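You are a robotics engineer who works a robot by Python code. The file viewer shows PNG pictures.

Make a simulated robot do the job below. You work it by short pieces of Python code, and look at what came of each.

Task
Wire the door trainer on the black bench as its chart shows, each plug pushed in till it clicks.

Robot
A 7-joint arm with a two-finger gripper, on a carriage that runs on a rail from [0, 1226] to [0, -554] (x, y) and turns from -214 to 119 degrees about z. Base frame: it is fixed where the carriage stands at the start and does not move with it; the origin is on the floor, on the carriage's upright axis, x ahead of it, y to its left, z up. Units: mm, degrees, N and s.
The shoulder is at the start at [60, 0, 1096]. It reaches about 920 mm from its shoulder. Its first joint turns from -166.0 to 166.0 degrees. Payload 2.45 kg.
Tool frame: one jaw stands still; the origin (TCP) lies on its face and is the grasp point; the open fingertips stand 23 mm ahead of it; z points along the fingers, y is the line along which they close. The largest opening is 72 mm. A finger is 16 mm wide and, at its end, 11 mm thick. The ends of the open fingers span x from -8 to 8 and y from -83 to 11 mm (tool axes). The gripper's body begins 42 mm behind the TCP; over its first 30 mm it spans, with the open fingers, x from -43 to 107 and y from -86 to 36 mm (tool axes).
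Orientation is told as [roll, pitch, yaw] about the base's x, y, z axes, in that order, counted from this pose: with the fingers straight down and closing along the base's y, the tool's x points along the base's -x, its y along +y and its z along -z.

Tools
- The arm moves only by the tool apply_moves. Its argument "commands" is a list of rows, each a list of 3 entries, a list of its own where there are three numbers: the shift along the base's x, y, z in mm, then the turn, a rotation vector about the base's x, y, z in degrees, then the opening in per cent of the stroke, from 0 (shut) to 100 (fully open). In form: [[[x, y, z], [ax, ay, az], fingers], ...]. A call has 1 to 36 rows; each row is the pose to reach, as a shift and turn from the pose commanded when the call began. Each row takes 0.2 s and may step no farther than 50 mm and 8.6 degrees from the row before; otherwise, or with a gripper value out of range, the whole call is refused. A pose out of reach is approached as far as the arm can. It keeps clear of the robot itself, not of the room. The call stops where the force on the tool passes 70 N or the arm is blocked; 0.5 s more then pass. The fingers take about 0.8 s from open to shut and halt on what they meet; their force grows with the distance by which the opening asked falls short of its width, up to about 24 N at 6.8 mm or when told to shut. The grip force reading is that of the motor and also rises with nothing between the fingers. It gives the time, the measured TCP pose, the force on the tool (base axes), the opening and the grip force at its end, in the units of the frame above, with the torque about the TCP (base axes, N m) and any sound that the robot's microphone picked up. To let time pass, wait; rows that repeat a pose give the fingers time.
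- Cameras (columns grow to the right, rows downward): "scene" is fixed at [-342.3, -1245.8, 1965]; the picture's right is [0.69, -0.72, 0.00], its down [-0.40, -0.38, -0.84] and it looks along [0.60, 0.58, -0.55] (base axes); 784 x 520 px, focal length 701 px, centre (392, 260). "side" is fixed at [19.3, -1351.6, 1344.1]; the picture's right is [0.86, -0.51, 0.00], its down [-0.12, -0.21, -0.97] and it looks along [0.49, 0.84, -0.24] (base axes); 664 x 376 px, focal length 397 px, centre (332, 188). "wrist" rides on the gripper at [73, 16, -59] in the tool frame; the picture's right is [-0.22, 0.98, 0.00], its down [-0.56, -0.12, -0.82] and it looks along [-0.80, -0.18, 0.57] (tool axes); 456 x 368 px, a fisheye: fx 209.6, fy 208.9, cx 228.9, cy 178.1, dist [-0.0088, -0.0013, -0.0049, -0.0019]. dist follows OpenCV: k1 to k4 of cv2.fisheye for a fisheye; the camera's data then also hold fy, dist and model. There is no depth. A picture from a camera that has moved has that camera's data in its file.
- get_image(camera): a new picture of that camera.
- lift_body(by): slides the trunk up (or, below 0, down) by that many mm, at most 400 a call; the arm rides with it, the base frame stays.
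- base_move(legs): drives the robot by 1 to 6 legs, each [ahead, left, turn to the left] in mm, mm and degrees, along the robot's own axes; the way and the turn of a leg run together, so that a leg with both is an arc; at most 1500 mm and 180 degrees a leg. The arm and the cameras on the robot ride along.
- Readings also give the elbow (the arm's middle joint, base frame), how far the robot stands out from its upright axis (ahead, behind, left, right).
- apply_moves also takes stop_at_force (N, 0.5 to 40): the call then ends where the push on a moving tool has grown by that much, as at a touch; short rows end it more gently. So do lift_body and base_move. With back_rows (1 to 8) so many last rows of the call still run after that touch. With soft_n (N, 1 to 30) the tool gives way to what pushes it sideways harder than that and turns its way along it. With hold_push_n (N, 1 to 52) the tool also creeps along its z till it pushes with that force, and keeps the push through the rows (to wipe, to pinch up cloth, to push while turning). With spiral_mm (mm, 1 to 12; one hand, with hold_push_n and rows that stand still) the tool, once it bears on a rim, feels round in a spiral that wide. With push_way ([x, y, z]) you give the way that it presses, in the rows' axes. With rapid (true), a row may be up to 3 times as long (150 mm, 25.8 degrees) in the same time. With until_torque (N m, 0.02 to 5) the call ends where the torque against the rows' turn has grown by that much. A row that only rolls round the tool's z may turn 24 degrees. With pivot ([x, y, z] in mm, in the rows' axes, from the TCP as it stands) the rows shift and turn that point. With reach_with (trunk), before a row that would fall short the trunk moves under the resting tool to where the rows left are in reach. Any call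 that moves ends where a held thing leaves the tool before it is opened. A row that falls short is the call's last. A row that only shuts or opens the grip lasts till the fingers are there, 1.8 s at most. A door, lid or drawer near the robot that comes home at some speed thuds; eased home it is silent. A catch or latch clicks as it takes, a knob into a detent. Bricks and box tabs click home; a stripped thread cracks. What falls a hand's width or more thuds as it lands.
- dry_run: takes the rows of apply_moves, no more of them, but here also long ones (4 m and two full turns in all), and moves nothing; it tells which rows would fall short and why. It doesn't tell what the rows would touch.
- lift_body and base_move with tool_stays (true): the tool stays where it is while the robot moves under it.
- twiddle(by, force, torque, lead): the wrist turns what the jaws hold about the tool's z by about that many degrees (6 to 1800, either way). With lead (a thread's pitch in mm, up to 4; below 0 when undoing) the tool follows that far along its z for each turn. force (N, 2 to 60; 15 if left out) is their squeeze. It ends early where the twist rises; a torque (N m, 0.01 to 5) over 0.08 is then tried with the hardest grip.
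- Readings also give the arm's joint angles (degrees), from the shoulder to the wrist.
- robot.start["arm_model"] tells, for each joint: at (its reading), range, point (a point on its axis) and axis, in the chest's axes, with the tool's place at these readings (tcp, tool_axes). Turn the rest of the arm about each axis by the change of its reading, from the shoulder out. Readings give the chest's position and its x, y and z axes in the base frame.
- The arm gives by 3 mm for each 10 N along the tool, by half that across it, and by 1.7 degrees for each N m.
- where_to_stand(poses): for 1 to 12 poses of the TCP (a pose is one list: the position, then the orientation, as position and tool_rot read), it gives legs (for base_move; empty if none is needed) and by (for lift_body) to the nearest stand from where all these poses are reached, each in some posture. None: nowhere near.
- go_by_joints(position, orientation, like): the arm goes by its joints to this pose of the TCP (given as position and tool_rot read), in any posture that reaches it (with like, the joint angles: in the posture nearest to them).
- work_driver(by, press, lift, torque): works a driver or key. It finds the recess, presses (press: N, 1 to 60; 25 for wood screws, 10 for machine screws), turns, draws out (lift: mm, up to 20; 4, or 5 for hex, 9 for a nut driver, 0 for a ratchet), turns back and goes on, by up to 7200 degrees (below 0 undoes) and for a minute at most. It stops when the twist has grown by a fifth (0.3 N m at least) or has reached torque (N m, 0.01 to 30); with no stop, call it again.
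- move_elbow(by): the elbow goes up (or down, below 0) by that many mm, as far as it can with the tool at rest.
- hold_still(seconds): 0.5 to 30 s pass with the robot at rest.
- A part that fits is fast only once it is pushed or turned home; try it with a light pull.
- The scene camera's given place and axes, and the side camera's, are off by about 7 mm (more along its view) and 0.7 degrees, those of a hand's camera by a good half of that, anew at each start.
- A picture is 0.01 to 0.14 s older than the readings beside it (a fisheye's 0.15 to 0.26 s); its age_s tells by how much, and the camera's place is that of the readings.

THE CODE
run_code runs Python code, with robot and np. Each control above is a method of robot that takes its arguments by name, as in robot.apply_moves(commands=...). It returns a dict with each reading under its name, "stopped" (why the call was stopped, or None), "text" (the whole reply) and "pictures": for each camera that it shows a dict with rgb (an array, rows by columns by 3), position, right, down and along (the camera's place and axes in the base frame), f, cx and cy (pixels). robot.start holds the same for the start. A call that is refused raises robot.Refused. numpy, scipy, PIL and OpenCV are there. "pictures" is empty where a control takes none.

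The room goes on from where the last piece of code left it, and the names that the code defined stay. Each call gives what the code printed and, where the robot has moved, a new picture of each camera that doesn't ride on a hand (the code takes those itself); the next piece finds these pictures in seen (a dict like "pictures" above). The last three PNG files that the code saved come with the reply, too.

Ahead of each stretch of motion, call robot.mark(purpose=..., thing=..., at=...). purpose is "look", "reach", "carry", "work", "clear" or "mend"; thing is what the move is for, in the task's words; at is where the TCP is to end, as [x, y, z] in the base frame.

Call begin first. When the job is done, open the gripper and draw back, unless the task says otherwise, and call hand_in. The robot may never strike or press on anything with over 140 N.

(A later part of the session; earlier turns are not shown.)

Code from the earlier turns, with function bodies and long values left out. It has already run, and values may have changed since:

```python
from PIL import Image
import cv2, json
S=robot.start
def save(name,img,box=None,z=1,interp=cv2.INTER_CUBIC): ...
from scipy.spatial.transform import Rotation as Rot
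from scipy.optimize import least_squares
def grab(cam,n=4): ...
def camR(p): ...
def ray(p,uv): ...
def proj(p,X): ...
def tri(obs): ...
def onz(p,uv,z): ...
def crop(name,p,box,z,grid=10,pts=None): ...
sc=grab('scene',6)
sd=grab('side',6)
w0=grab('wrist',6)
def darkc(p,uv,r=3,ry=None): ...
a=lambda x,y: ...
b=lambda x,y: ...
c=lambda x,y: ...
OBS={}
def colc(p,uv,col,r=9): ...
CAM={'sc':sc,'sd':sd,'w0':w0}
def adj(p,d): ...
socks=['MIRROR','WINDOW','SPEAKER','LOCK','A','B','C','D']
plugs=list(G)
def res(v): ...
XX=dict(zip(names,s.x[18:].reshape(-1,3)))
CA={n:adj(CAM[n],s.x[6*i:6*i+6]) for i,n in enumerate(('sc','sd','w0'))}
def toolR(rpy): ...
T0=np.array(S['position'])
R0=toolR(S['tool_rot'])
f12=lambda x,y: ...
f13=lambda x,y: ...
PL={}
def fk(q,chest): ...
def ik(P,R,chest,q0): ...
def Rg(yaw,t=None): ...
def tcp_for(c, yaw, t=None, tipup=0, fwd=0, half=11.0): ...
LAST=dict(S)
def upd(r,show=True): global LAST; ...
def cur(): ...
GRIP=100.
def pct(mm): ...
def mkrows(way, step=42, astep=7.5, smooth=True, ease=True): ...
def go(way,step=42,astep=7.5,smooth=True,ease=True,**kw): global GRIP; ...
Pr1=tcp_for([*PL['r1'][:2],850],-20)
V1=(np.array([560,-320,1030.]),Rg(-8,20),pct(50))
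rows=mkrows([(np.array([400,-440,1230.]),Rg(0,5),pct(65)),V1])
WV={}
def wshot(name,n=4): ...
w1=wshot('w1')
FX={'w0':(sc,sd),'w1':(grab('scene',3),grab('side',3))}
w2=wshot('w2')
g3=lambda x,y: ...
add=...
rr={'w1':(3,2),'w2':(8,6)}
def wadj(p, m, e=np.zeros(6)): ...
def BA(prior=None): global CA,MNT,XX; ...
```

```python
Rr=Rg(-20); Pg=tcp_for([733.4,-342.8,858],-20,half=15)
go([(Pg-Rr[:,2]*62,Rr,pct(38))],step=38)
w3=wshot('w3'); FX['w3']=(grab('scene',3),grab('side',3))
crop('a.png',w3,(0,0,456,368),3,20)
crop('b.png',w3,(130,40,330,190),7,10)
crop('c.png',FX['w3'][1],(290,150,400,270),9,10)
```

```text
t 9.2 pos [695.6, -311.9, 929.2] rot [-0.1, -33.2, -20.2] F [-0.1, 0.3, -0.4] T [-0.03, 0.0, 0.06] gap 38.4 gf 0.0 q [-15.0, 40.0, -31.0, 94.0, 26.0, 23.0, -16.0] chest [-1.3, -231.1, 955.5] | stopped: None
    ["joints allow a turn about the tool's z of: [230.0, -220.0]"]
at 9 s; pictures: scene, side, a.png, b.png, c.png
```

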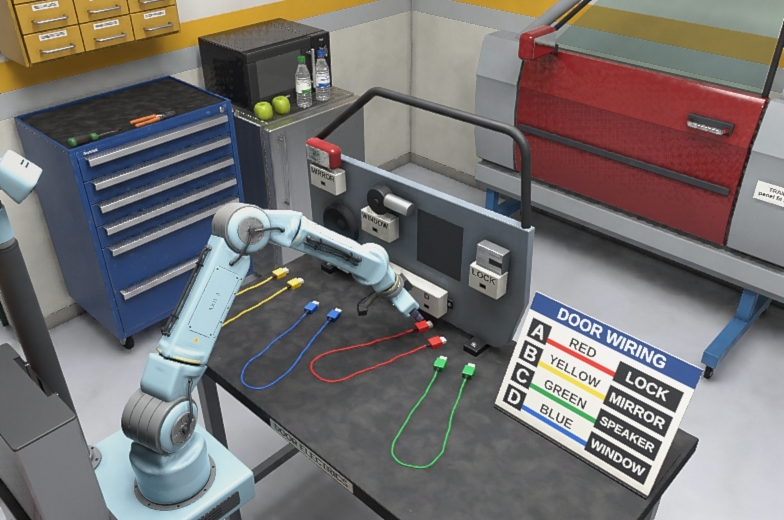

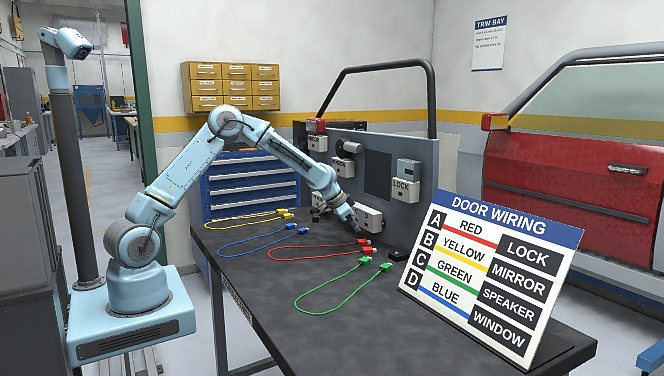

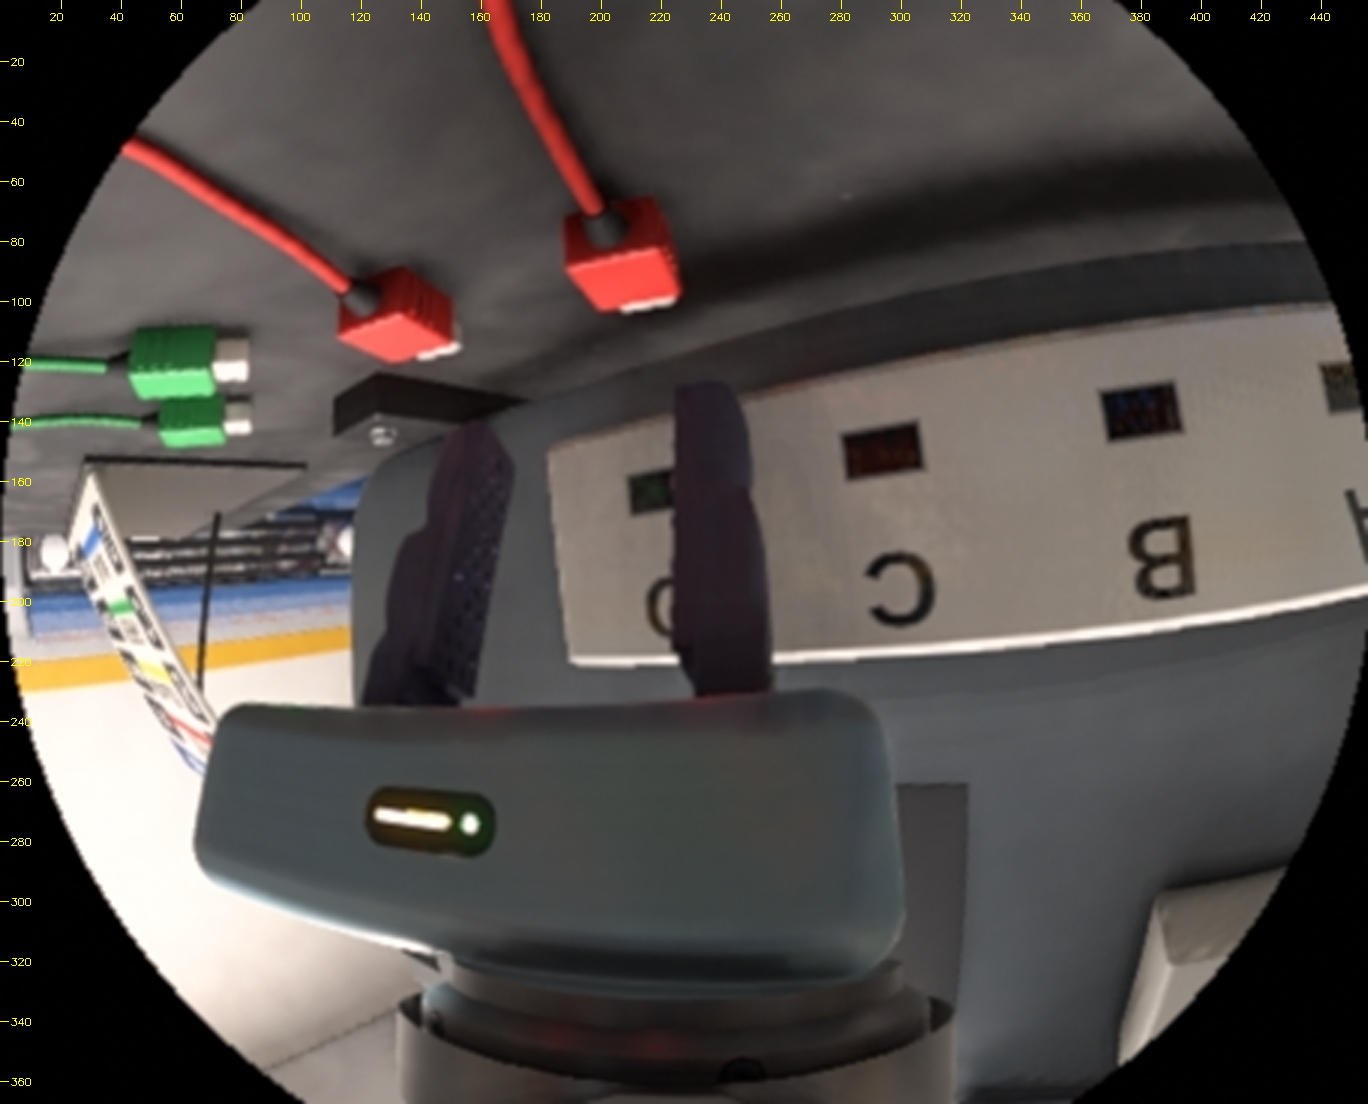

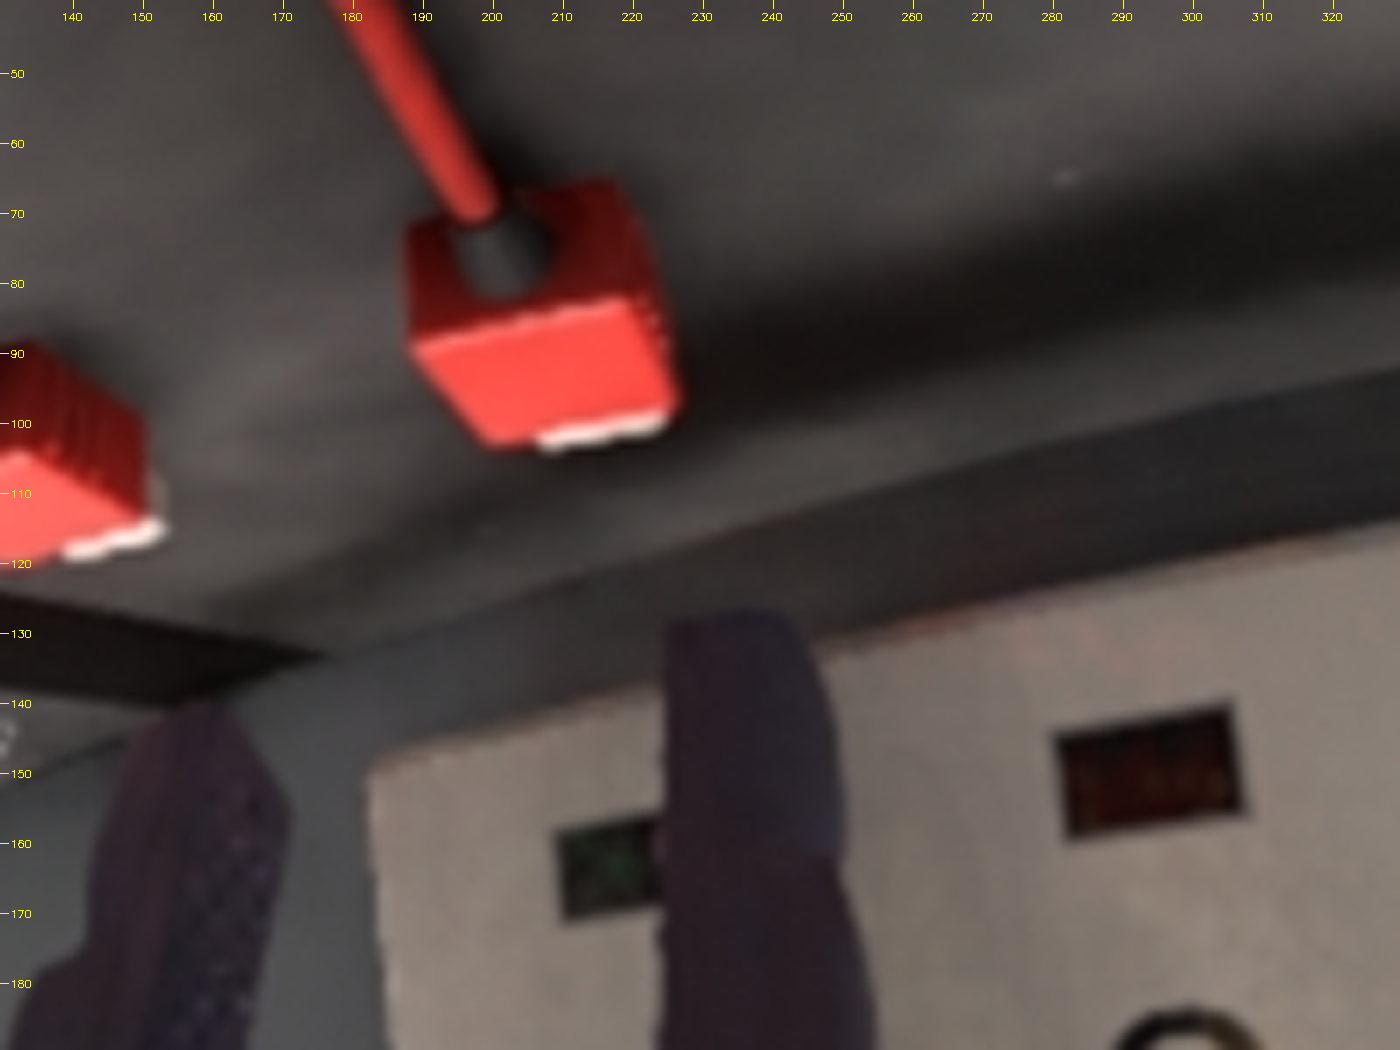

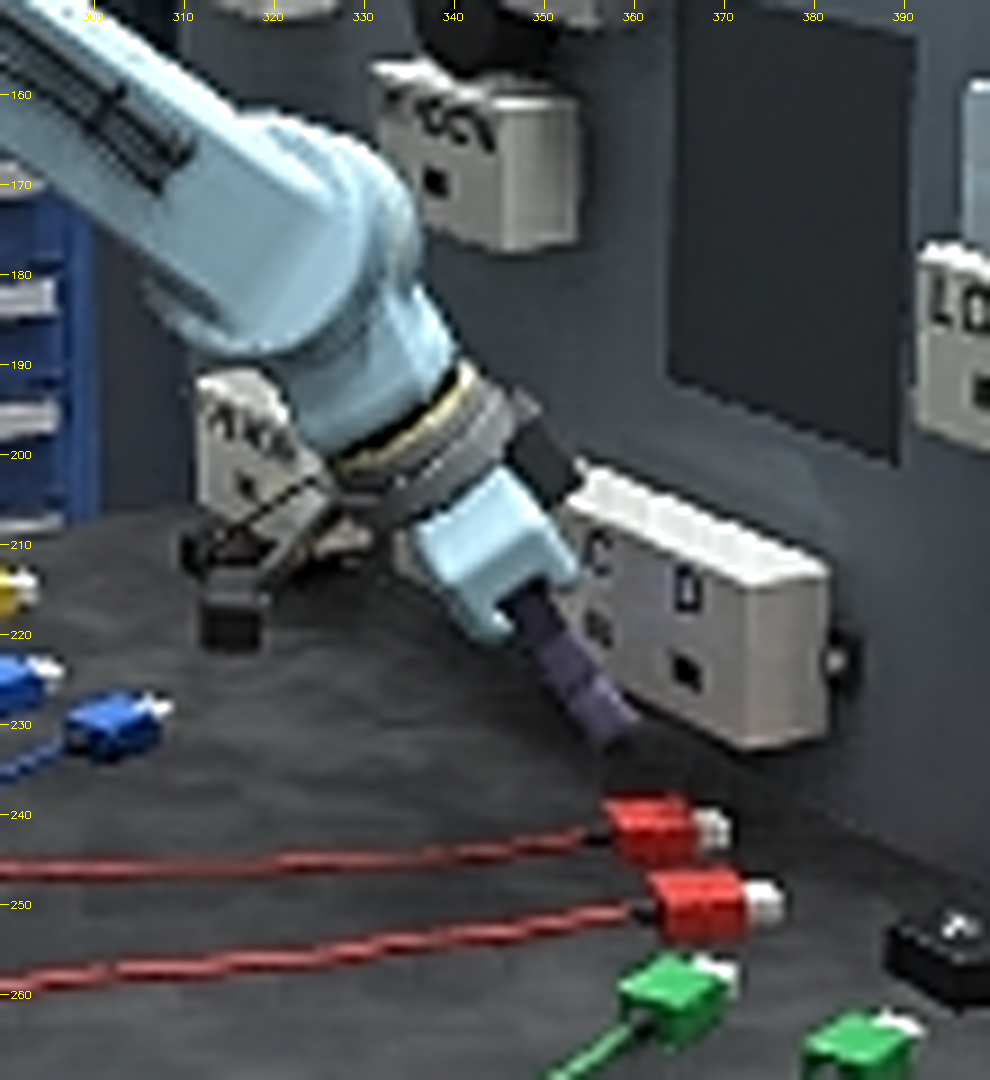

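```python
from scipy.ndimage import map_coordinates, gaussian_filter
def lin(p):
    if 'lin' not in p: p['lin']=p['rgb'].astype(float)
    return p['lin']
def edge_obs(p,segs,search=3.,n=8,mask=None,minc=6):
    # segs: list of (A,B) 3D; returns (seg idx, t, found px, normal, strength)
    im=lin(p); out=[]
    for i,(A,B) in enumerate(segs):
        ts=np.linspace(.15,.85,n); X=A+ts[:,None]*(B-A); U=proj(p,X); U2=proj(p,X+(B-A)*.01)
        for t,u,u2 in zip(ts,U,U2):
            d=u2-u; 
            if np.linalg.norm(d)<1e-4: continue
            d/=np.linalg.norm(d); nr=np.array([-d[1],d[0]])
            if not(3<u[0]<im.shape[1]-4 and 3<u[1]<im.shape[0]-4): continue
            if mask is not None and mask(u): continue
            s=np.arange(-search-.5,search+.51,.1); Q=u+s[:,None]*nr
            pr=np.mean([np.array([map_coordinates(im[...,c],[(Q+o*d)[:,1],(Q+o*d)[:,0]],order=1) for c in range(3)]).T for o in(-.7,0,.7)],0)
            g=np.linalg.norm(pr[10:]-pr[:-10],axis=1); ss=s[5:-5]; j=g.argmax()
            if g[j]<minc or j in(0,len(g)-1): continue
            a=j;b=j
            while a>0 and g[a-1]>.5*g[j]: a-=1
            while b<len(g)-1 and g[b+1]>.5*g[j]: b+=1
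            w=g[a:b+1]-.5*g[j]; s0=(w*ss[a:b+1]).sum()/w.sum()
            out.append((i,t,u+s0*nr,nr,g[j]))
    return out
def efit(views,model,x0,prior=None,searches=(3,2,1.5),n=8,verbose=True):
    # views: list of (cam,mask); model(x,cam)->list of segs (fixed list per iteration through vis)
    x=np.array(x0,float)
    for sr in searches:
        data=[]
        for p,mask in views:
            segs,vis=model(x,p); idx=[i for i in range(len(segs)) if vis[i]]
            o=edge_obs(p,[segs[i] for i in idx],sr,n,mask)
            if o: data.append((p,np.array([idx[q[0]] for q in o]),np.array([q[1] for q in o]),np.array([q[2] for q in o]),np.array([q[3] for q in o])))
        def res(x):
            r=[]
            for p,ii,tt,uu,nn in data:
                sg=np.array(model(x,p)[0]); X=sg[ii,0]+tt[:,None]*(sg[ii,1]-sg[ii,0])
                r+=list(((np.atleast_2d(proj(p,X))-uu)*nn).sum(1)/.3)
            if prior: r+=list(prior(x))
            return np.array(r)
        s=least_squares(res,x,loss='cauchy',f_scale=1.5); x=s.x
    r=res(x)
    if verbose: print('  n',len(r),'med res px',(np.median(np.abs(r))*.3).round(2))
    return x
def rect_model(x,p):
    c=x[:3]; w,h=x[3]/2,x[4]/2
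    C=[c+np.array([0,a*w,b*h]) for a,b in((-1,-1),(1,-1),(1,1),(-1,1))]
    return [(C[i],C[(i+1)%4]) for i in range(4)],[True]*4
def box_segs(c,R,dim,campos):
    h=np.array(dim)/2; segs=[]; vis=[]; l=R.T@(campos-c)
    for ax in range(3):
        a,b=[k for k in range(3) if k!=ax]
        for sa in(-1,1):
            for sb in(-1,1):
                v=np.zeros(3); v[a]=sa*h[a]; v[b]=sb*h[b]; e=np.zeros(3); e[ax]=h[ax]
                segs.append((c+R@(v-e),c+R@(v+e))); vis.append(l[a]*sa>h[a] or l[b]*sb>h[b])
    return segs,vis
def Rz(a): return Rot.from_euler('z',a,degrees=True).as_matrix()
def draw(name,p,segs,box,z,flip=False):
    x0,y0,x1,y1=box
    img=cv2.resize(np.ascontiguousarray(p['rgb'][y0:y1,x0:x1]),None,fx=z,fy=z,interpolation=cv2.INTER_CUBIC)
    for A,B in segs:
        U=proj(p,A+np.linspace(0,1,12)[:,None]*(B-A)); U=((U-[x0,y0]+.5)*z).astype(np.int32)
        cv2.polylines(img,[U],False,(0,255,255),1,cv2.LINE_AA)
    if flip: img=img[::-1,::-1]
    if name: Image.fromarray(np.ascontiguousarray(img)).save(name)
    return img
def sockfit(p,k,x=None,searches=(4,2,1.5),mask=None,size=None):
    c=XX[k].copy() if x is None else np.array(x,float)
    pr=lambda v:[(v[0]-c[0])/.01]+([] if size is None else [(v[3]-size[0])/.05,(v[4]-size[1])/.05])
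    return efit([(p,mask)],rect_model,np.r_[c,(size or (15,9))],pr,searches)
CAM['w3']=w3; CA['w3']=wadj(w3,MNT)
for n,ks in (('w2',['A','B','C','WINDOW']),('w3',['B','C'])):
    for k in ks:
        v=sockfit(CA[n],k); print(n,k,v.round(2)); uv=proj(CA[n],v[:3])
        OBS[k]=[o for o in OBS[k] if o[0]!=n]+[(n,uv)]
OBS['boltR'].append(('w3',g3(383,434)))
BA()
def plug_model(x,p): return box_segs(x[:3],Rz(x[3]),x[4:7],p['position'])
for k in('r1','r2','g1'):
    v=efit([(CA['w2'],None),(CA['w3'],None)],plug_model,np.r_[XX[k]-[0,0,2],PL[k][2],30,22,14],None,(3,3,2,1.5)); print(k,v.round(2))
    PL[k+'f']=v
sg=[s for k in('r1','r2','g1') for s,v in zip(*plug_model(PL[k+'f'],CA['w3'])) if v]
draw('a.png',CA['w3'],sg,(30,50,240,150),7)
sg=[s for k in('r1','r2','g1') for s,v in zip(*plug_model(PL[k+'f'],CA['w2'])) if v]
draw('b.png',CA['w2'],sg,(120,70,270,125),9);
```

```text
n 33 med res px 0.06
w2 A [ 743.12 -173.7   919.88   17.14   10.03]
  n 33 med res px 0.04
w2 B [ 743.25 -231.38  920.11   16.92    9.61]
  n 33 med res px 0.04
w2 C [ 743.29 -289.3   920.22   17.02    9.76]
  n 33 med res px 0.02
w2 WINDOW [ 743.22 -169.37 1069.61   17.39   10.52]
  n 19 med res px 0.04
w3 B [ 743.25 -250.68  921.63   51.36   10.14]
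  n 33 med res px 0.05
w3 C [ 743.29 -290.79  921.89   17.14   10.12]
172.3
[[-4.41  0.45 -0.35  0.23 -0.69 -1.02]
 [ 4.52 -0.37  1.8   0.07 -0.43 -0.04]
 [ 1.43 -6.36 -8.72  0.32 -0.68 -0.36]
 [-0.15 -0.02 -0.02  0.01  0.09 -0.02]
 [ 0.04  0.09  0.04  0.04 -0.02  0.02]
 [ 0.82 -0.66  0.13 -0.01 -0.06 -0.2 ]
 [-0.62  0.54 -0.16 -0.13  0.01  0.15]]
mount sd [2.49 4.19 4.32 0.16 0.2  0.16]
MIRROR [ 743.6   12.2 1141.6] [3.8 4.9 3.9] sc[-0.3  0.3] sd[-0.1  0.2] w0[-0.   0.4] w1[-0.1  0.3]
WINDOW [ 743.6 -176.3 1077. ] [3.3 4.6 3.7] sc[-0.3  0.1] sd[-0.2 -0. ] w0[0.3 0.1] w1[0.2 0.1] w2[-0.4 -0. ]
SPEAKER [743.5 -18.7 911.4] [3.7 4.8 4.1] sc[ 0.6 -1.4] sd[0. 0.] w0[ 0.2 -0.2] w1[-0.  -0.3] w2[-0.  -0.2]
LOCK [ 743.6 -515.1 1066.8] [3.1 4.2 3.5] sc[ 0.1 -0.2] sd[0.4 0. ] w0[ 0.2 -0.2] w1[ 0.1 -0.1]
A [ 743.4 -181.5  927.6] [3.3 4.5 3.8] sc[ 0.4 -0.1] sd[ 0.1 -0.2] w0[-0.2 -0.1] w1[-0.2 -0.1] w2[-0.3  0.3]
B [ 743.8 -238.8  927.7] [3.2 4.4 3.8] sc[0.1 0.2] sd[ 0.2 -0.1] w0[-0.1  0.1] w1[-0.1 -0. ] w2[-0.2  0.2] w3[21.3 -1.5]
C [ 743.8 -296.   927.6] [3.2 4.3 3.8] sc[-0.  -0.3] sd[-0.2 -0.1] w0[ 0.  -0.1] w1[ 0.1 -0.1] w2[ 0.4 -0. ] w3[-1.1  0.5]
D [ 743.7 -353.2  927.6] [3.1 4.3 3.8] sc[-0.1 -0.2] sd[-0.1 -0.1] w1[ 0.1 -0.1]
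y1 [641.6  98.9 868.1] [4.5 5.7 3.9] sc[-0.2  0.4] sd[-0.1  0.1] w0[ 0.1 -0.1] w1[-0.  1.]
y2 [636.2  30.1 868.1] [4.3 5.5 3.9] sc[-0. -0.] sd[0.2 0.1] w0[ 0.1 -0.4] w1[-0.1  0.2]
b1 [593.  -87.5 868.1] [3.9 5.1 3.9] sc[0.1 0.1] sd[-0.2  0. ] w0[-0.1 -0.1] w1[0.2 0.4]
b2 [ 610.  -156.3  868.1] [3.5 4.7 3.9] sc[-0.2  0.4] sd[0.2 0.1] w0[-0.3 -0.6] w1[-0.2 -0.2] w2[0.2 0.4]
r1 [ 733.  -350.1  868.1] [3.6 4.4 3.9] sc[-0.8  0.4] sd[ 0.3 -0. ] w1[-0.3  0. ] w2[0.1 0.5]
r2 [ 706.7 -415.4  868.1] [3.4 4.3 3.9] sc[-0.7  0.3] sd[-0.  -0.1] w1[-0.3 -0.3] w2[0.1 0.9]
g1 [ 654.1 -475.7  868.2] [3.2 4.1 3.9] sc[0.  0.4] sd[0.3 0. ] w0[ 0.5 -0.4] w1[ 0.  -0.3] w2[0.1 0.2]
g2 [ 679.7 -540.4  868.1] [3.3 4.1 3.9] sc[-0.2  0.6] sd[ 0.2 -0.2] w0[-0.3 -0.9] w2[0.4 0.4]
boltR [ 753.2 -497.3  880.7] [3.  4.1 3.8] sc[-0.1  0.4] sd[-0.2  0.1] w0[-0.5  0.2] w1[0.1 0.5] w2[-0.1 -0.5] w3[0.3 0.3]
lockTL [ 742.8 -475.  1106. ] [3.8 4.5 3.8] sc[ 0. -0.] sd[-0.  0.]
stripBR [ 743.2 -392.4  910. ] [4.  4.9 4.3] sc[ 0.1 -0.1] sd[-0.1  0.1]
  n 104 med res px 0.25
r1 [ 736.22 -351.76  865.74  -22.21   35.46   24.39   13.97]
  n 112 med res px 0.25
r2 [ 706.1  -415.1   867.19  -24.39   29.75   23.51   15.45]
  n 125 med res px 0.26
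g1 [ 651.47 -476.46  866.88   18.11   29.88   25.48   15.63]
at 9 s; pictures: a.png, b.png
```

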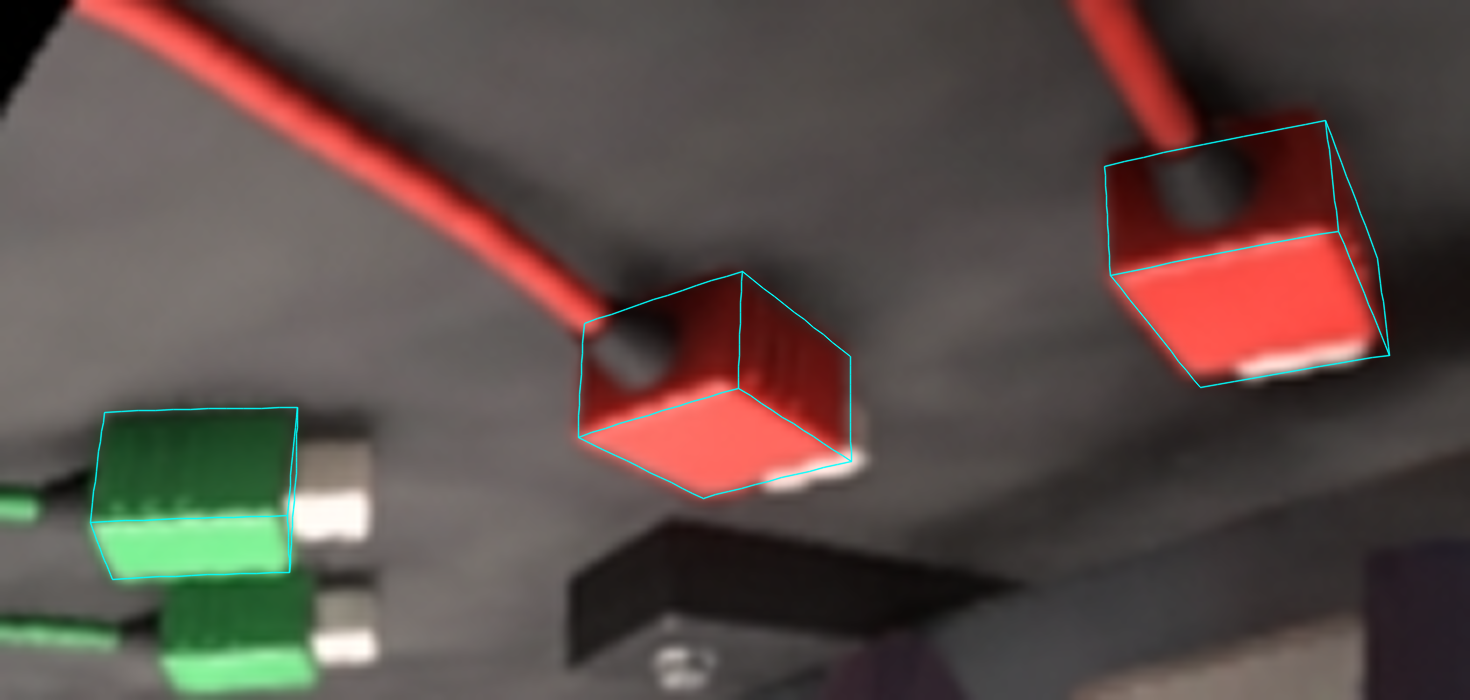

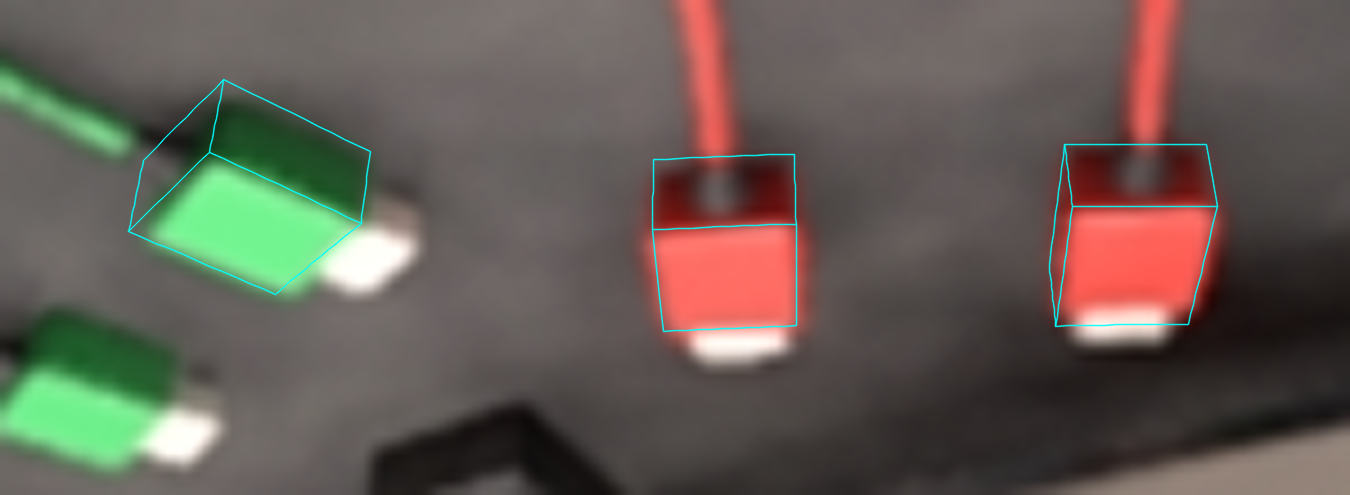

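```python
def onx(p,uv,x):
    d=ray(p,uv); return p['position']+d*(x-p['position'][0])/d[0]
for k,u in (('B',(1141,412)),('C',(883,450))):
    v=sockfit(CA['w3'],k,onx(CA['w3'],g3(*u),XX[k][0]),searches=(3,2,1.5)); print(k,v.round(2))
    OBS[k]=[o for o in OBS[k] if o[0]!='w3']+[('w3',proj(CA['w3'],v[:3]))]
# strip corners
OBS['stripBR']=[o for o in OBS['stripBR'] if o[0] in('sc','sd')]+[('w3',np.array([130+366/7-.5,40+774/7-.5])),('w2',g3(676,383))]
OBS['SPEAKER']=[o for o in OBS['SPEAKER'] if o[0]!='sc']
BA()
```

```text
n 33 med res px 0.04
B [ 743.77 -235.6   926.75   17.85   10.52]
  n 33 med res px 0.04
C [ 743.77 -295.18  927.32   17.84   10.53]
21.7
[[-0.62  1.49 -1.15  0.23 -0.49 -0.85]
 [ 2.53  2.14 -1.25  0.07 -0.34 -0.02]
 [ 3.49 -2.89 -4.47  0.13 -0.56 -0.29]
 [-0.09  0.    0.06 -0.01  0.01  0.01]
 [ 0.06  0.13  0.07  0.01 -0.05  0.07]
 [ 0.21 -0.41  0.08 -0.01 -0.02 -0.07]
 [-0.19  0.23 -0.21  0.02  0.02  0.01]]
mount sd [2.58 3.01 3.17 0.14 0.16 0.15]
MIRROR [ 741.9   16.9 1137.1] [3.3 3.7 3.1] sc[-0.1  0.1] sd[-0.   0.2] w0[0.  0.3] w1[-0.   0.1]
WINDOW [ 741.7 -172.2 1072.3] [2.9 3.3 2.9] sc[-0.1  0.1] sd[-0.1  0.1] w0[0.2 0.1] w1[ 0.1 -0. ] w2[-0.2  0.1]
SPEAKER [741.8 -14.1 907.6] [3.3 3.6 3.3] sd[ 0.2 -0.2] w0[ 0.1 -0.1] w1[-0.1 -0.1] w2[-0. -0.]
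LOCK [ 741.1 -511.2 1062.3] [2.7 3.  2.8] sc[-0.1  0. ] sd[0.2 0.1] w0[ 0. -0.] w1[0.1 0.1]
A [ 741.5 -176.1  922.7] [2.9 3.3 3. ] sc[ 0.4 -0.3] sd[ 0.  -0.2] w0[-0.1 -0.1] w1[-0.  -0.2] w2[ 0.1 -0. ]
B [ 741.6 -233.9  922.7] [2.8 3.2 3. ] sc[0.1 0.2] sd[ 0.1 -0.1] w0[-0.  0.] w1[-0.  -0.1] w2[-0.1 -0.1] w3[0.1 0.1]
C [ 741.5 -291.7  922.8] [2.8 3.1 3. ] sc[ 0.1 -0.3] sd[-0.2 -0. ] w0[-0.1 -0.1] w1[ 0.  -0.1] w2[-0.  -0.1] w3[-0.  -0.1]
D [ 741.4 -349.4  922.7] [2.7 3.1 3. ] sc[ 0.1 -0. ] sd[-0.1  0. ] w1[-0.1 -0.1]
y1 [639.9 105.1 862.6] [4.1 4.6 3.1] sc[-0.1  0.2] sd[-0.   0.2] w0[ 0.2 -0.3] w1[-0.1  0.8]
y2 [634.5  36.2 862.6] [4.  4.4 3.1] sc[ 0.1 -0.2] sd[0.2 0.2] w0[ 0.2 -0.6] w1[-0.1 -0. ]
b1 [591.4 -81.8 862.6] [3.6 4.  3.1] sc[ 0.2 -0. ] sd[-0.1  0.1] w0[-0.1 -0.2] w1[0.2 0.2]
b2 [ 608.9 -150.7  862.6] [3.2 3.5 3.1] sc[0.  0.2] sd[0.4 0.2] w0[-0.3 -0.6] w1[-0.2 -0.2] w2[0.3 0.2]
r1 [ 731.7 -345.   862.6] [3.3 3.2 3.1] sc[-0.7  0.3] sd[0.3 0.1] w1[-0.2  0.1] w2[0.  0.4]
r2 [ 705.4 -410.2  862.6] [3.1 3.1 3.1] sc[-0.7  0.3] sd[ 0. -0.] w1[-0.2 -0.2] w2[0.  0.8]
g1 [ 652.9 -470.6  862.7] [2.9 3.  3.1] sc[-0.   0.4] sd[0.3 0.1] w0[ 0.6 -0.2] w1[ 0.1 -0.1] w2[-0.   0.1]
g2 [ 678.6 -535.2  862.6] [2.9 3.  3.1] sc[-0.3  0.5] sd[ 0.2 -0.2] w0[-0.1 -0.7] w2[0.2 0.5]
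boltR [ 752.9 -491.9  874.8] [2.7 2.9 3. ] sc[-0.   0.3] sd[-0.   0.1] w0[-0.3  0.4] w1[0.4 0.7] w2[ 0.1 -0.4] w3[-0.   0.1]
lockTL [ 741.3 -470.8 1101.5] [3.5 3.6 3.1] sc[ 0. -0.] sd[-0.  0.]
stripBR [ 742.3 -386.6  905.2] [2.7 3.  3. ] sc[ 0.  -0.5] sd[-0.2 -0.1] w3[-0.  -0.2] w2[-0.2  0.1]
at 9 s; pictures: none, as the robot has not moved
```

```python
def bright(p,g=.55):
    q=dict(p); q['rgb']=(255*(p['rgb']/255.)**g).astype(np.uint8); return q
crop('a.png',bright(w1),(75,135,165,240),11,10)
crop('b.png',bright(w2),(100,130,190,235),11,10)
crop('c.png',bright(w3),(115,120,265,240),9,10)
```

```text
at 9 s; pictures: a.png, b.png, c.png
```

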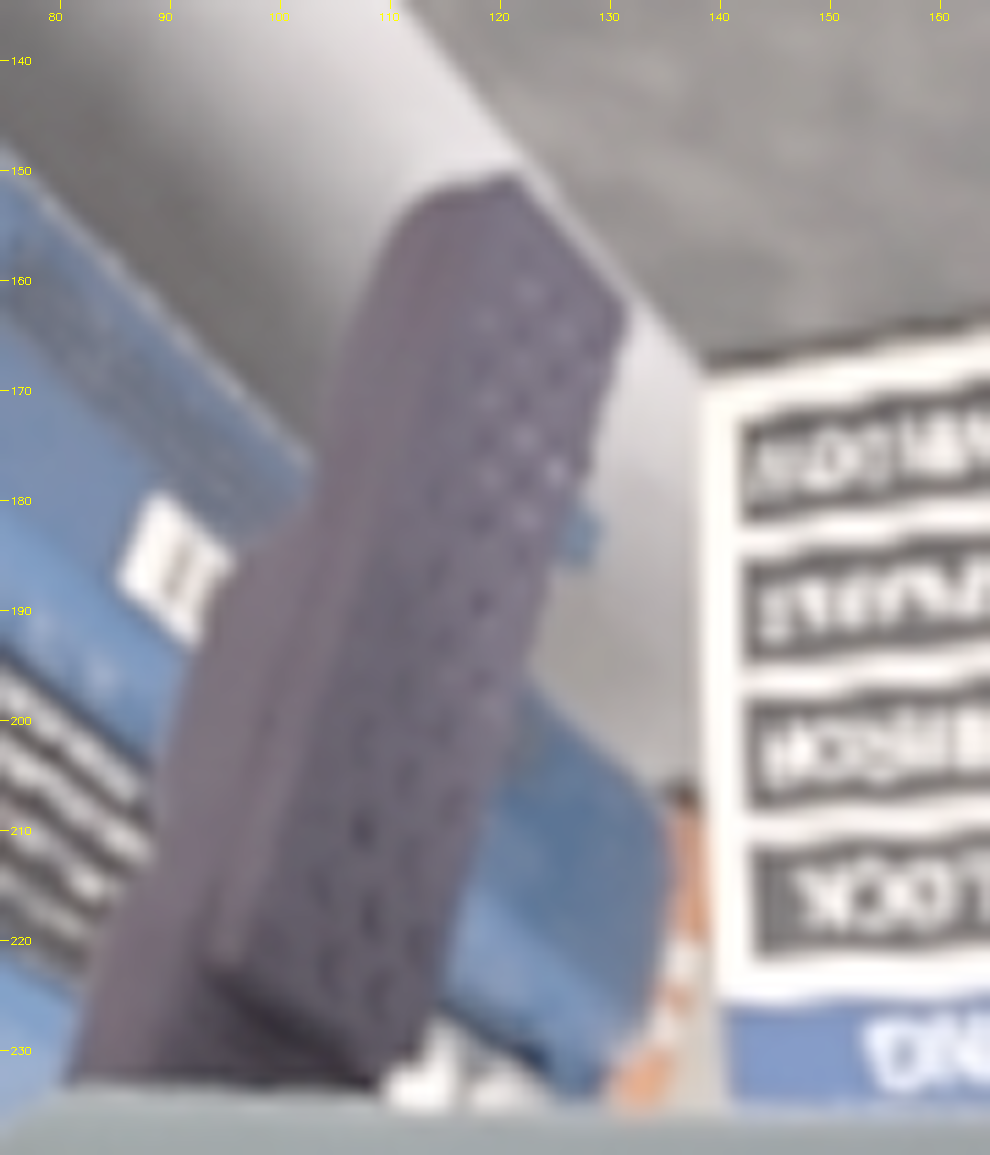

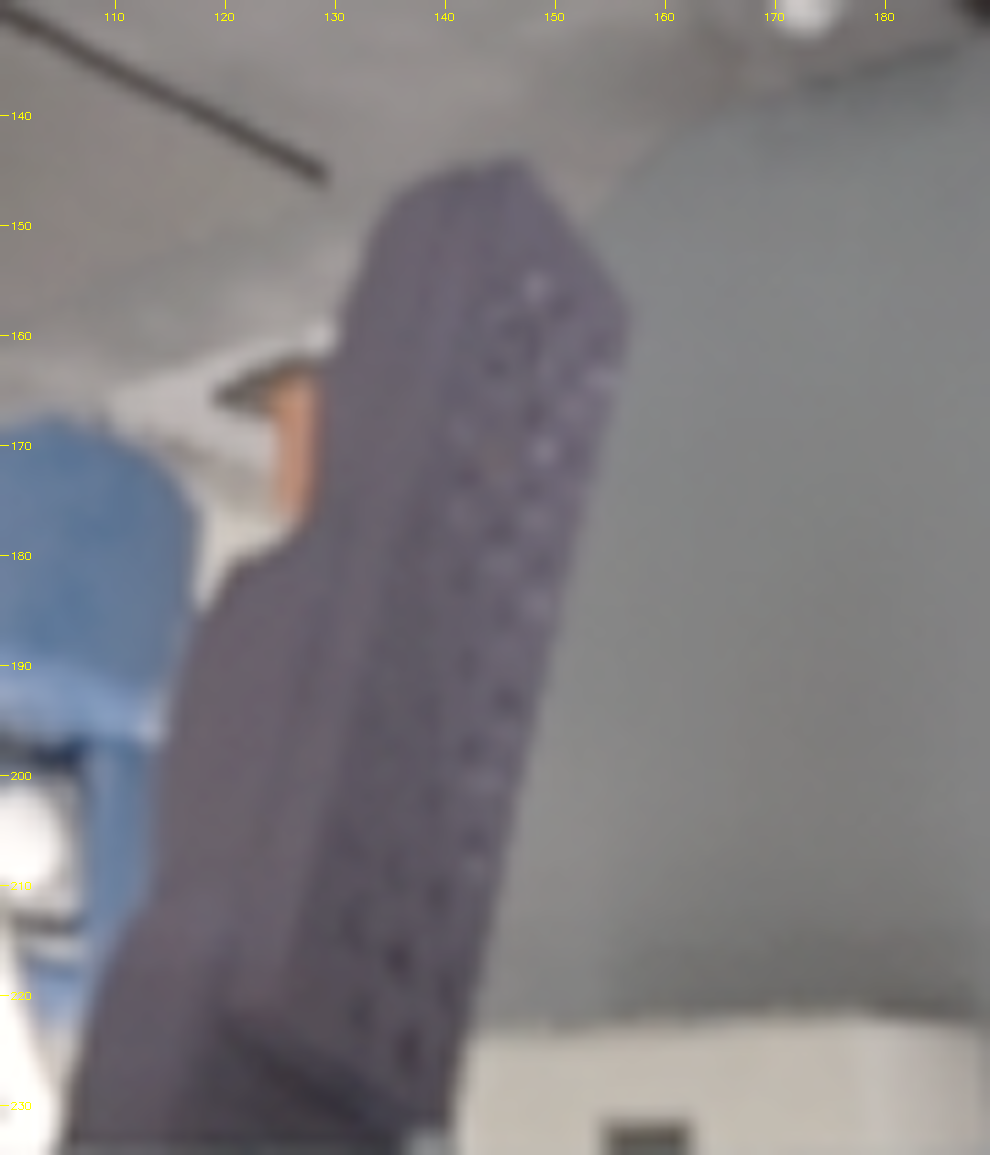

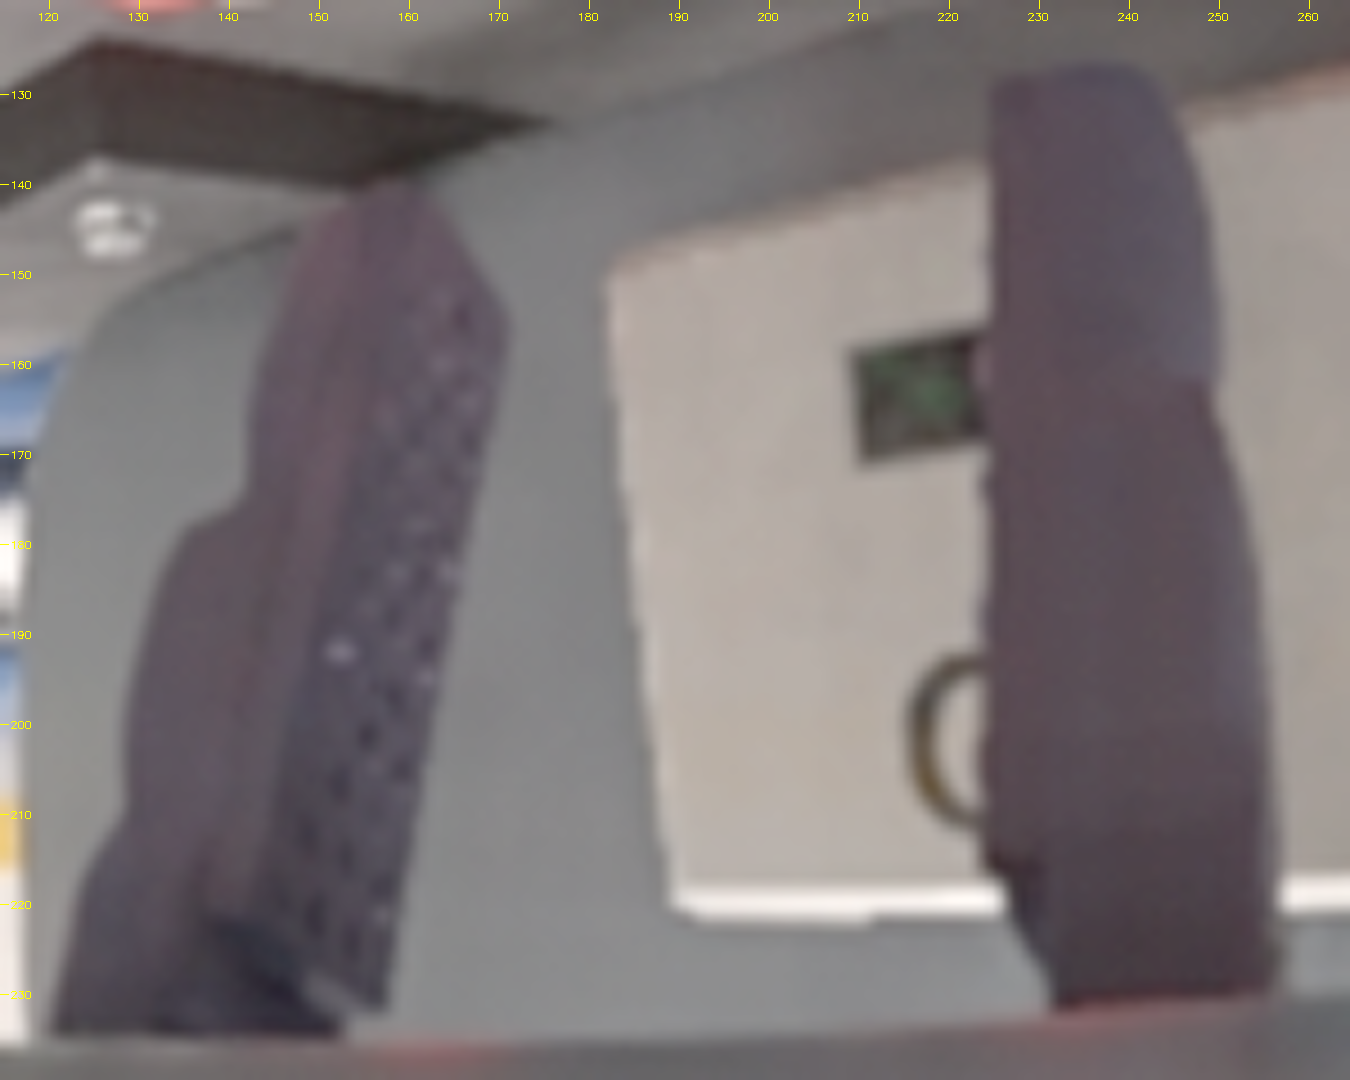

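```python
def toolcam(p,m):
    q=dict(p); R=p['R']; 
    q['position']=R.T@(p['position']-p['P'])
    for k in('right','down','along'): q[k]=R.T@p[k]
    return adj(q,m)
for n in WV: print(n,toolcam(WV[n],np.zeros(6))['position'].round(2),toolcam(WV[n],np.zeros(6))['along'].round(4))
tc=toolcam(w3,np.r_[0,0,0,MNT[3:]])
obsF={'near':[(71.9,(121.3,150.2)),(49.9,(146.8,143.8)),(38.4,(161.7,139.8)),(0,(224.7,128.2))],
      'far':[(71.9,(131.8,162.8)),(49.9,(156.7,157.3)),(38.4,(171.2,154.8))],
      'base':[(71.9,(96.5,223)),(49.9,(124.5,222.5)),(38.4,(141.5,221.5)),(0,(223.7,216))]}
for k,o in obsF.items():
    for use in (o,o[:3]):
        X,r=tri([(dict(tc,position=tc['position']+[0,g,0]),np.array(u)) for g,u in use]); print(k,X.round(1),r)
```

```text
w0 [ 73.13  16.47 -59.7 ] [-0.7994 -0.1774  0.5741]
w1 [ 71.84  15.15 -59.45] [-0.798  -0.1781  0.5757]
w2 [ 72.44  17.96 -59.54] [-0.8011 -0.1786  0.5713]
w3 [ 72.88  17.53 -58.72] [-0.8003 -0.1784  0.5724]
near [-3.3 -1.6 28.4] [array([-0.8, -0.3]), array([ 0.1, -0.2]), array([1. , 0.3]), array([-0.2,  0.2])]
near [-5.  -3.3 30.3] [array([-0.3, -0.3]), array([-0. , -0.1]), array([0.4, 0.5])]
far [-19.   -2.9  29.9] [array([-0.3, -0.3]), array([0. , 0.3]), array([0.3, 0.1])]
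far [-19.   -2.9  29.9] [array([-0.3, -0.3]), array([0. , 0.3]), array([0.3, 0.1])]
base [ -2.4  -1.2 -24.7] [array([-0.9, -0.4]), array([ 0. , -0.3]), array([1.5, 0.2]), array([-0.5,  0.9])]
base [ -5.6  -4.3 -23.4] [array([-0. , -0.2]), array([-0.3, -0.1]), array([0.4, 0.4])]
at 9 s; pictures: none, as the robot has not moved
```

```python
# tool pose from the camera's data (less noisy than the TCP reading)
tcs=[toolcam(WV[n],np.zeros(6)) for n in WV]
CP=np.mean([t['position'] for t in tcs],0); CP=np.array([72.7,16.3,-59.3])
CR=Rot.from_matrix([camR(t) for t in tcs]).mean().as_matrix()   # rows: right, down, along in tool axes
def fixpose(p):
    U,_,Vt=np.linalg.svd(camR(p).T@CR); R=U@Vt
    p['R']=R; p['P']=p['position']-R@CP; return p
for n in WV:
    old=WV[n]['P'].copy(); fixpose(WV[n]); print(n,old,WV[n]['P'].round(1))
TC0=toolcam(w3,np.zeros(6))
def fingres(m):
    tc=adj(TC0,m)
    def r(u):
        wx,y0,zt,zb=u; o=[(zt-22.7)/.6,y0/.6,(wx-7.3)/.7]
        for k,(x,z) in {'near':(wx,zt),'far':(-wx,zt),'base':(wx,zb)}.items():
            for g,uv in obsF[k]:
                y=y0 if g==0 else -g-y0
                o+=list((proj(tc,[x,y,z])-uv)/(.8 if k=='base' else .5))
        return np.array(o)
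    return r
def BA(show=True):
    global XX,CA,MNT,FU
    wn=[n for n in CAM if n.startswith('w')]
    names=list(OBS); X0=np.array([XX[k] if k in XX else tri([(CAM[n],uv) for n,uv in OBS[k]])[0] for k in names]); nc=18+6*len(wn)
    def cams(v):
        cs={'sc':adj(sc,v[:6]),'sd':adj(sd,v[6:12])}
        for i,n in enumerate(wn): cs[n]=wadj(CAM[n],v[12:18],v[18+6*i:24+6*i])
        return cs
    def res(v):
        cs=cams(v); X=dict(zip(names,v[nc:-4].reshape(-1,3))); r=[]
        for i,(sp,sr) in enumerate([(9,.7),(9,.7),(7,.45)]+[(.4,.08)]*len(wn)): r+=list(v[6*i:6*i+3]/sp)+list(v[6*i+3:6*i+6]/sr)
        for k in names:
            for n,uv in OBS[k]: r+=list((proj(cs[n],X[k])-uv)/(0.8 if k in plugs else 0.3))
        z=np.array([X[k][2] for k in plugs]); r+=list((z-z.mean())/.3)
        z=np.array([X[k][2] for k in 'ABCD']); r+=list((z-z.mean())/.1)
        y=np.diff([X[k][1] for k in 'ABCD']); r+=list((y-y.mean())/.1)
        P=np.array([X[k] for k in socks]); A=np.c_[np.ones(8),P[:,1]]; r+=list((P[:,0]-A@np.linalg.lstsq(A,P[:,0],rcond=None)[0])/.3)
        r+=list(fingres(v[12:18])(v[-4:]))
        return np.array(r)
    s=least_squares(res,np.r_[np.zeros(nc),X0.ravel(),7,0,23,-30],loss='soft_l1',f_scale=2)
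    cov=np.linalg.inv(s.jac.T@s.jac); sg=np.sqrt(np.diag(cov))
    print(round(s.cost,1)); print(s.x[:nc].reshape(-1,6).round(2)); print('mount sd',sg[12:18].round(2),'finger',s.x[-4:].round(2))
    XX=dict(zip(names,s.x[nc:-4].reshape(-1,3))); CA=cams(s.x); MNT=s.x[12:18]; FU=s.x[-4:]
    for i,k in enumerate(names):
        if show is True or k in show: print(k,XX[k].round(1),sg[nc+3*i:nc+3*i+3].round(1),' '.join(f"{n}{(proj(CA[n],XX[k])-uv).round(1)}" for n,uv in OBS[k]))
BA()
```

```text
w0 [ 162.9 -283.5 1420.3] [ 162.4 -283.3 1420.6]
w1 [ 163.5 -513.4 1280.9] [ 164.2 -514.5 1280.8]
w2 [ 559.5 -322.7 1030.3] [ 560.  -321.1 1030.8]
w3 [ 695.6 -311.9  929.2] [ 696.2 -310.8  928.7]
31.2
[[-9.550e+00 -1.010e+00  1.490e+00  3.500e-01 -4.700e-01 -6.700e-01]
 [-1.690e+00  1.730e+00 -2.960e+00  2.100e-01 -2.600e-01  2.300e-01]
 [ 1.225e+01  3.560e+00 -7.770e+00  5.000e-02 -3.700e-01 -3.900e-01]
 [-6.000e-02  7.000e-02  9.000e-02  1.000e-02 -1.000e-02  5.000e-02]
 [ 3.000e-02  6.000e-02  1.000e-02 -2.000e-02 -1.000e-02  5.000e-02]
 [ 5.700e-01 -1.800e-01 -1.100e-01  1.000e-02 -1.000e-02 -3.000e-02]
 [-4.700e-01  5.000e-02  2.000e-02 -0.000e+00  1.000e-02 -3.000e-02]]
mount sd [0.9  0.47 1.24 0.11 0.1  0.11] finger [  7.28   0.79  22.61 -31.46]
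MIRROR [ 735.    27.1 1137. ] [2.  1.6 1.3] sc[-0.1  0.1] sd[-0.   0.2] w0[0.  0.2] w1[-0.   0.1]
WINDOW [ 735.4 -162.7 1071.5] [1.5 1.1 0.9] sc[-0.2  0. ] sd[-0.2 -0. ] w0[0.2 0.1] w1[ 0.1 -0. ] w2[-0.3 -0. ]
SPEAKER [735.   -2.8 905.6] [1.9 1.7 1.2] sd[ 0.1 -0.2] w0[ 0.2 -0.1] w1[-0.  -0.2] w2[-0.1  0. ]
LOCK [ 736.  -503.8 1060.5] [1.6 1.2 1. ] sc[-0.1 -0. ] sd[0.2 0. ] w0[ 0.1 -0. ] w1[0. 0.]
A [ 735.3 -166.2  920.5] [1.5 1.2 0.8] sc[ 0.3 -0.3] sd[ 0.  -0.2] w0[-0.1 -0.1] w1[-0.  -0.2] w2[-0.1 -0.1]
B [ 735.6 -224.4  920.5] [1.4 1.1 0.8] sc[0.1 0.2] sd[ 0.1 -0. ] w0[-0.  0.] w1[-0.  -0.1] w2[-0.1 -0.1] w3[0.2 0.1]
C [ 735.7 -282.6  920.5] [1.4 1.  0.8] sc[ 0.1 -0.3] sd[-0.2 -0. ] w0[-0.1 -0.1] w1[-0.  -0.1] w2[ 0. -0.] w3[-0.1 -0. ]
D [ 735.7 -340.8  920.5] [1.4 1.  0.8] sc[ 0.1 -0.1] sd[-0.1 -0. ] w1[-0.1 -0. ]
y1 [632.7 117.4 860.2] [3.  3.2 1.1] sc[-0.1  0.2] sd[0.1 0.3] w0[ 0.2 -0.3] w1[-0.1  0.7]
y2 [627.4  47.8 860.2] [2.8 2.9 1.1] sc[ 0.1 -0.2] sd[0.3 0.3] w0[ 0.2 -0.6] w1[-0.2 -0. ]
b1 [584.2 -71.3 860.2] [2.5 2.5 1.1] sc[ 0.1 -0.1] sd[-0.1  0.2] w0[-0.  -0.2] w1[0.1 0.2]
b2 [ 601.6 -140.7  860.2] [1.9 1.7 1.1] sc[-0.2  0.3] sd[0.3 0.3] w0[-0.2 -0.7] w1[-0.2 -0.3] w2[0.2 0.3]
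r1 [ 725.4 -336.4  860.2] [2.1 1.5 1.1] sc[-0.8  0.4] sd[0.3 0.1] w1[-0.2  0.1] w2[0.1 0.5]
r2 [ 699.1 -402.3  860.1] [2.  1.5 1.1] sc[-0.7  0.3] sd[-0.1 -0. ] w1[-0.3 -0.2] w2[0.1 0.9]
g1 [ 646.3 -463.2  860.2] [1.7 1.4 1.1] sc[-0.1  0.5] sd[0.2 0.1] w0[ 0.5 -0.2] w1[ 0.  -0.1] w2[0.  0.2]
g2 [ 672.4 -528.2  860.2] [1.9 1.6 1.1] sc[-0.4  0.6] sd[ 0.1 -0.2] w0[-0.2 -0.6] w2[0.3 0.7]
boltR [ 747.4 -484.3  872. ] [1.3 1.2 0.9] sc[0.  0.4] sd[-0.   0.2] w0[-0.3  0.5] w1[0.3 0.7] w2[ 0.3 -0.3] w3[-0.1  0.2]
lockTL [ 736.5 -463.  1099.7] [2.6 2.3 1.7] sc[ 0. -0.] sd[-0.  0.]
stripBR [ 736.8 -378.3  902.6] [1.3 1.1 0.8] sc[ 0.1 -0.5] sd[-0.1 -0.1] w3[-0.1 -0.2] w2[0.  0.2]
at 9 s; pictures: none, as the robot has not moved
```

```python
np.set_printoptions(suppress=True,linewidth=160)
def hand_segs(P,R,gap,cam):
    sg=[]
    for c,d in (((0,5.5,-8),(16,11,62)),((0,-gap-5.5,-8),(16,11,62))):
        s,v=box_segs(P+R@np.array(c),R,d,cam['position']); sg+=[a for a,b in zip(s,v) if b]
    return sg
def fx(n,i): return dict(CA['sc' if i==0 else 'sd'],rgb=FX[n][i]['rgb'])
ims=[]
for n,gap in(('w1',72),('w3',38)):
    for i in(0,1):
        p=fx(n,i); p.pop('lin',None); u=proj(p,WV[n]['P']).astype(int)
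        ims.append(draw(None,p,hand_segs(WV[n]['P'],WV[n]['R'],gap,p),(u[0]-35,u[1]-35,u[0]+35,u[1]+35),8))
Image.fromarray(np.vstack([np.hstack(ims[:2]),np.hstack(ims[2:])])).save('c.png')
def plug_model2(x,p):
    s,v=box_segs(x[:3],Rz(x[3]),x[4:7],p['position'])
    return s,v
for k in('r1','r2','g1'):
    v=efit([(CA['w2'],None),(CA['w3'],None)],plug_model2,np.r_[XX[k]-[0,0,1],PL[k][2],30,24,16],lambda x:[(x[4]-30)/.7,(x[5]-24)/1,(x[6]-16)/1],(2.5,2,1.5)); print(k,v.round(2))
    PL[k+'f']=v
sg=[s for k in('r1','r2','g1') for s,v in zip(*plug_model(PL[k+'f'],CA['w3'])) if v]
draw('a.png',bright(CA['w3'],.7),sg,(30,50,240,150),7)
sg=[s for k in('r1','r2','g1') for s,v in zip(*plug_model(PL[k+'f'],CA['w2'])) if v]
draw('b.png',bright(CA['w2'],.7),sg,(120,70,270,125),9);
```

```text
n 123 med res px 0.31
r1 [ 730.14 -338.81  857.73  -22.86   36.34   23.72   15.53]
  n 130 med res px 0.14
r2 [ 699.57 -402.24  859.1   -22.43   29.79   23.82   15.03]
  n 137 med res px 0.18
g1 [ 646.5  -464.4   858.17   20.84   29.43   24.59   15.54]
at 9 s; pictures: c.png, a.png, b.png
```

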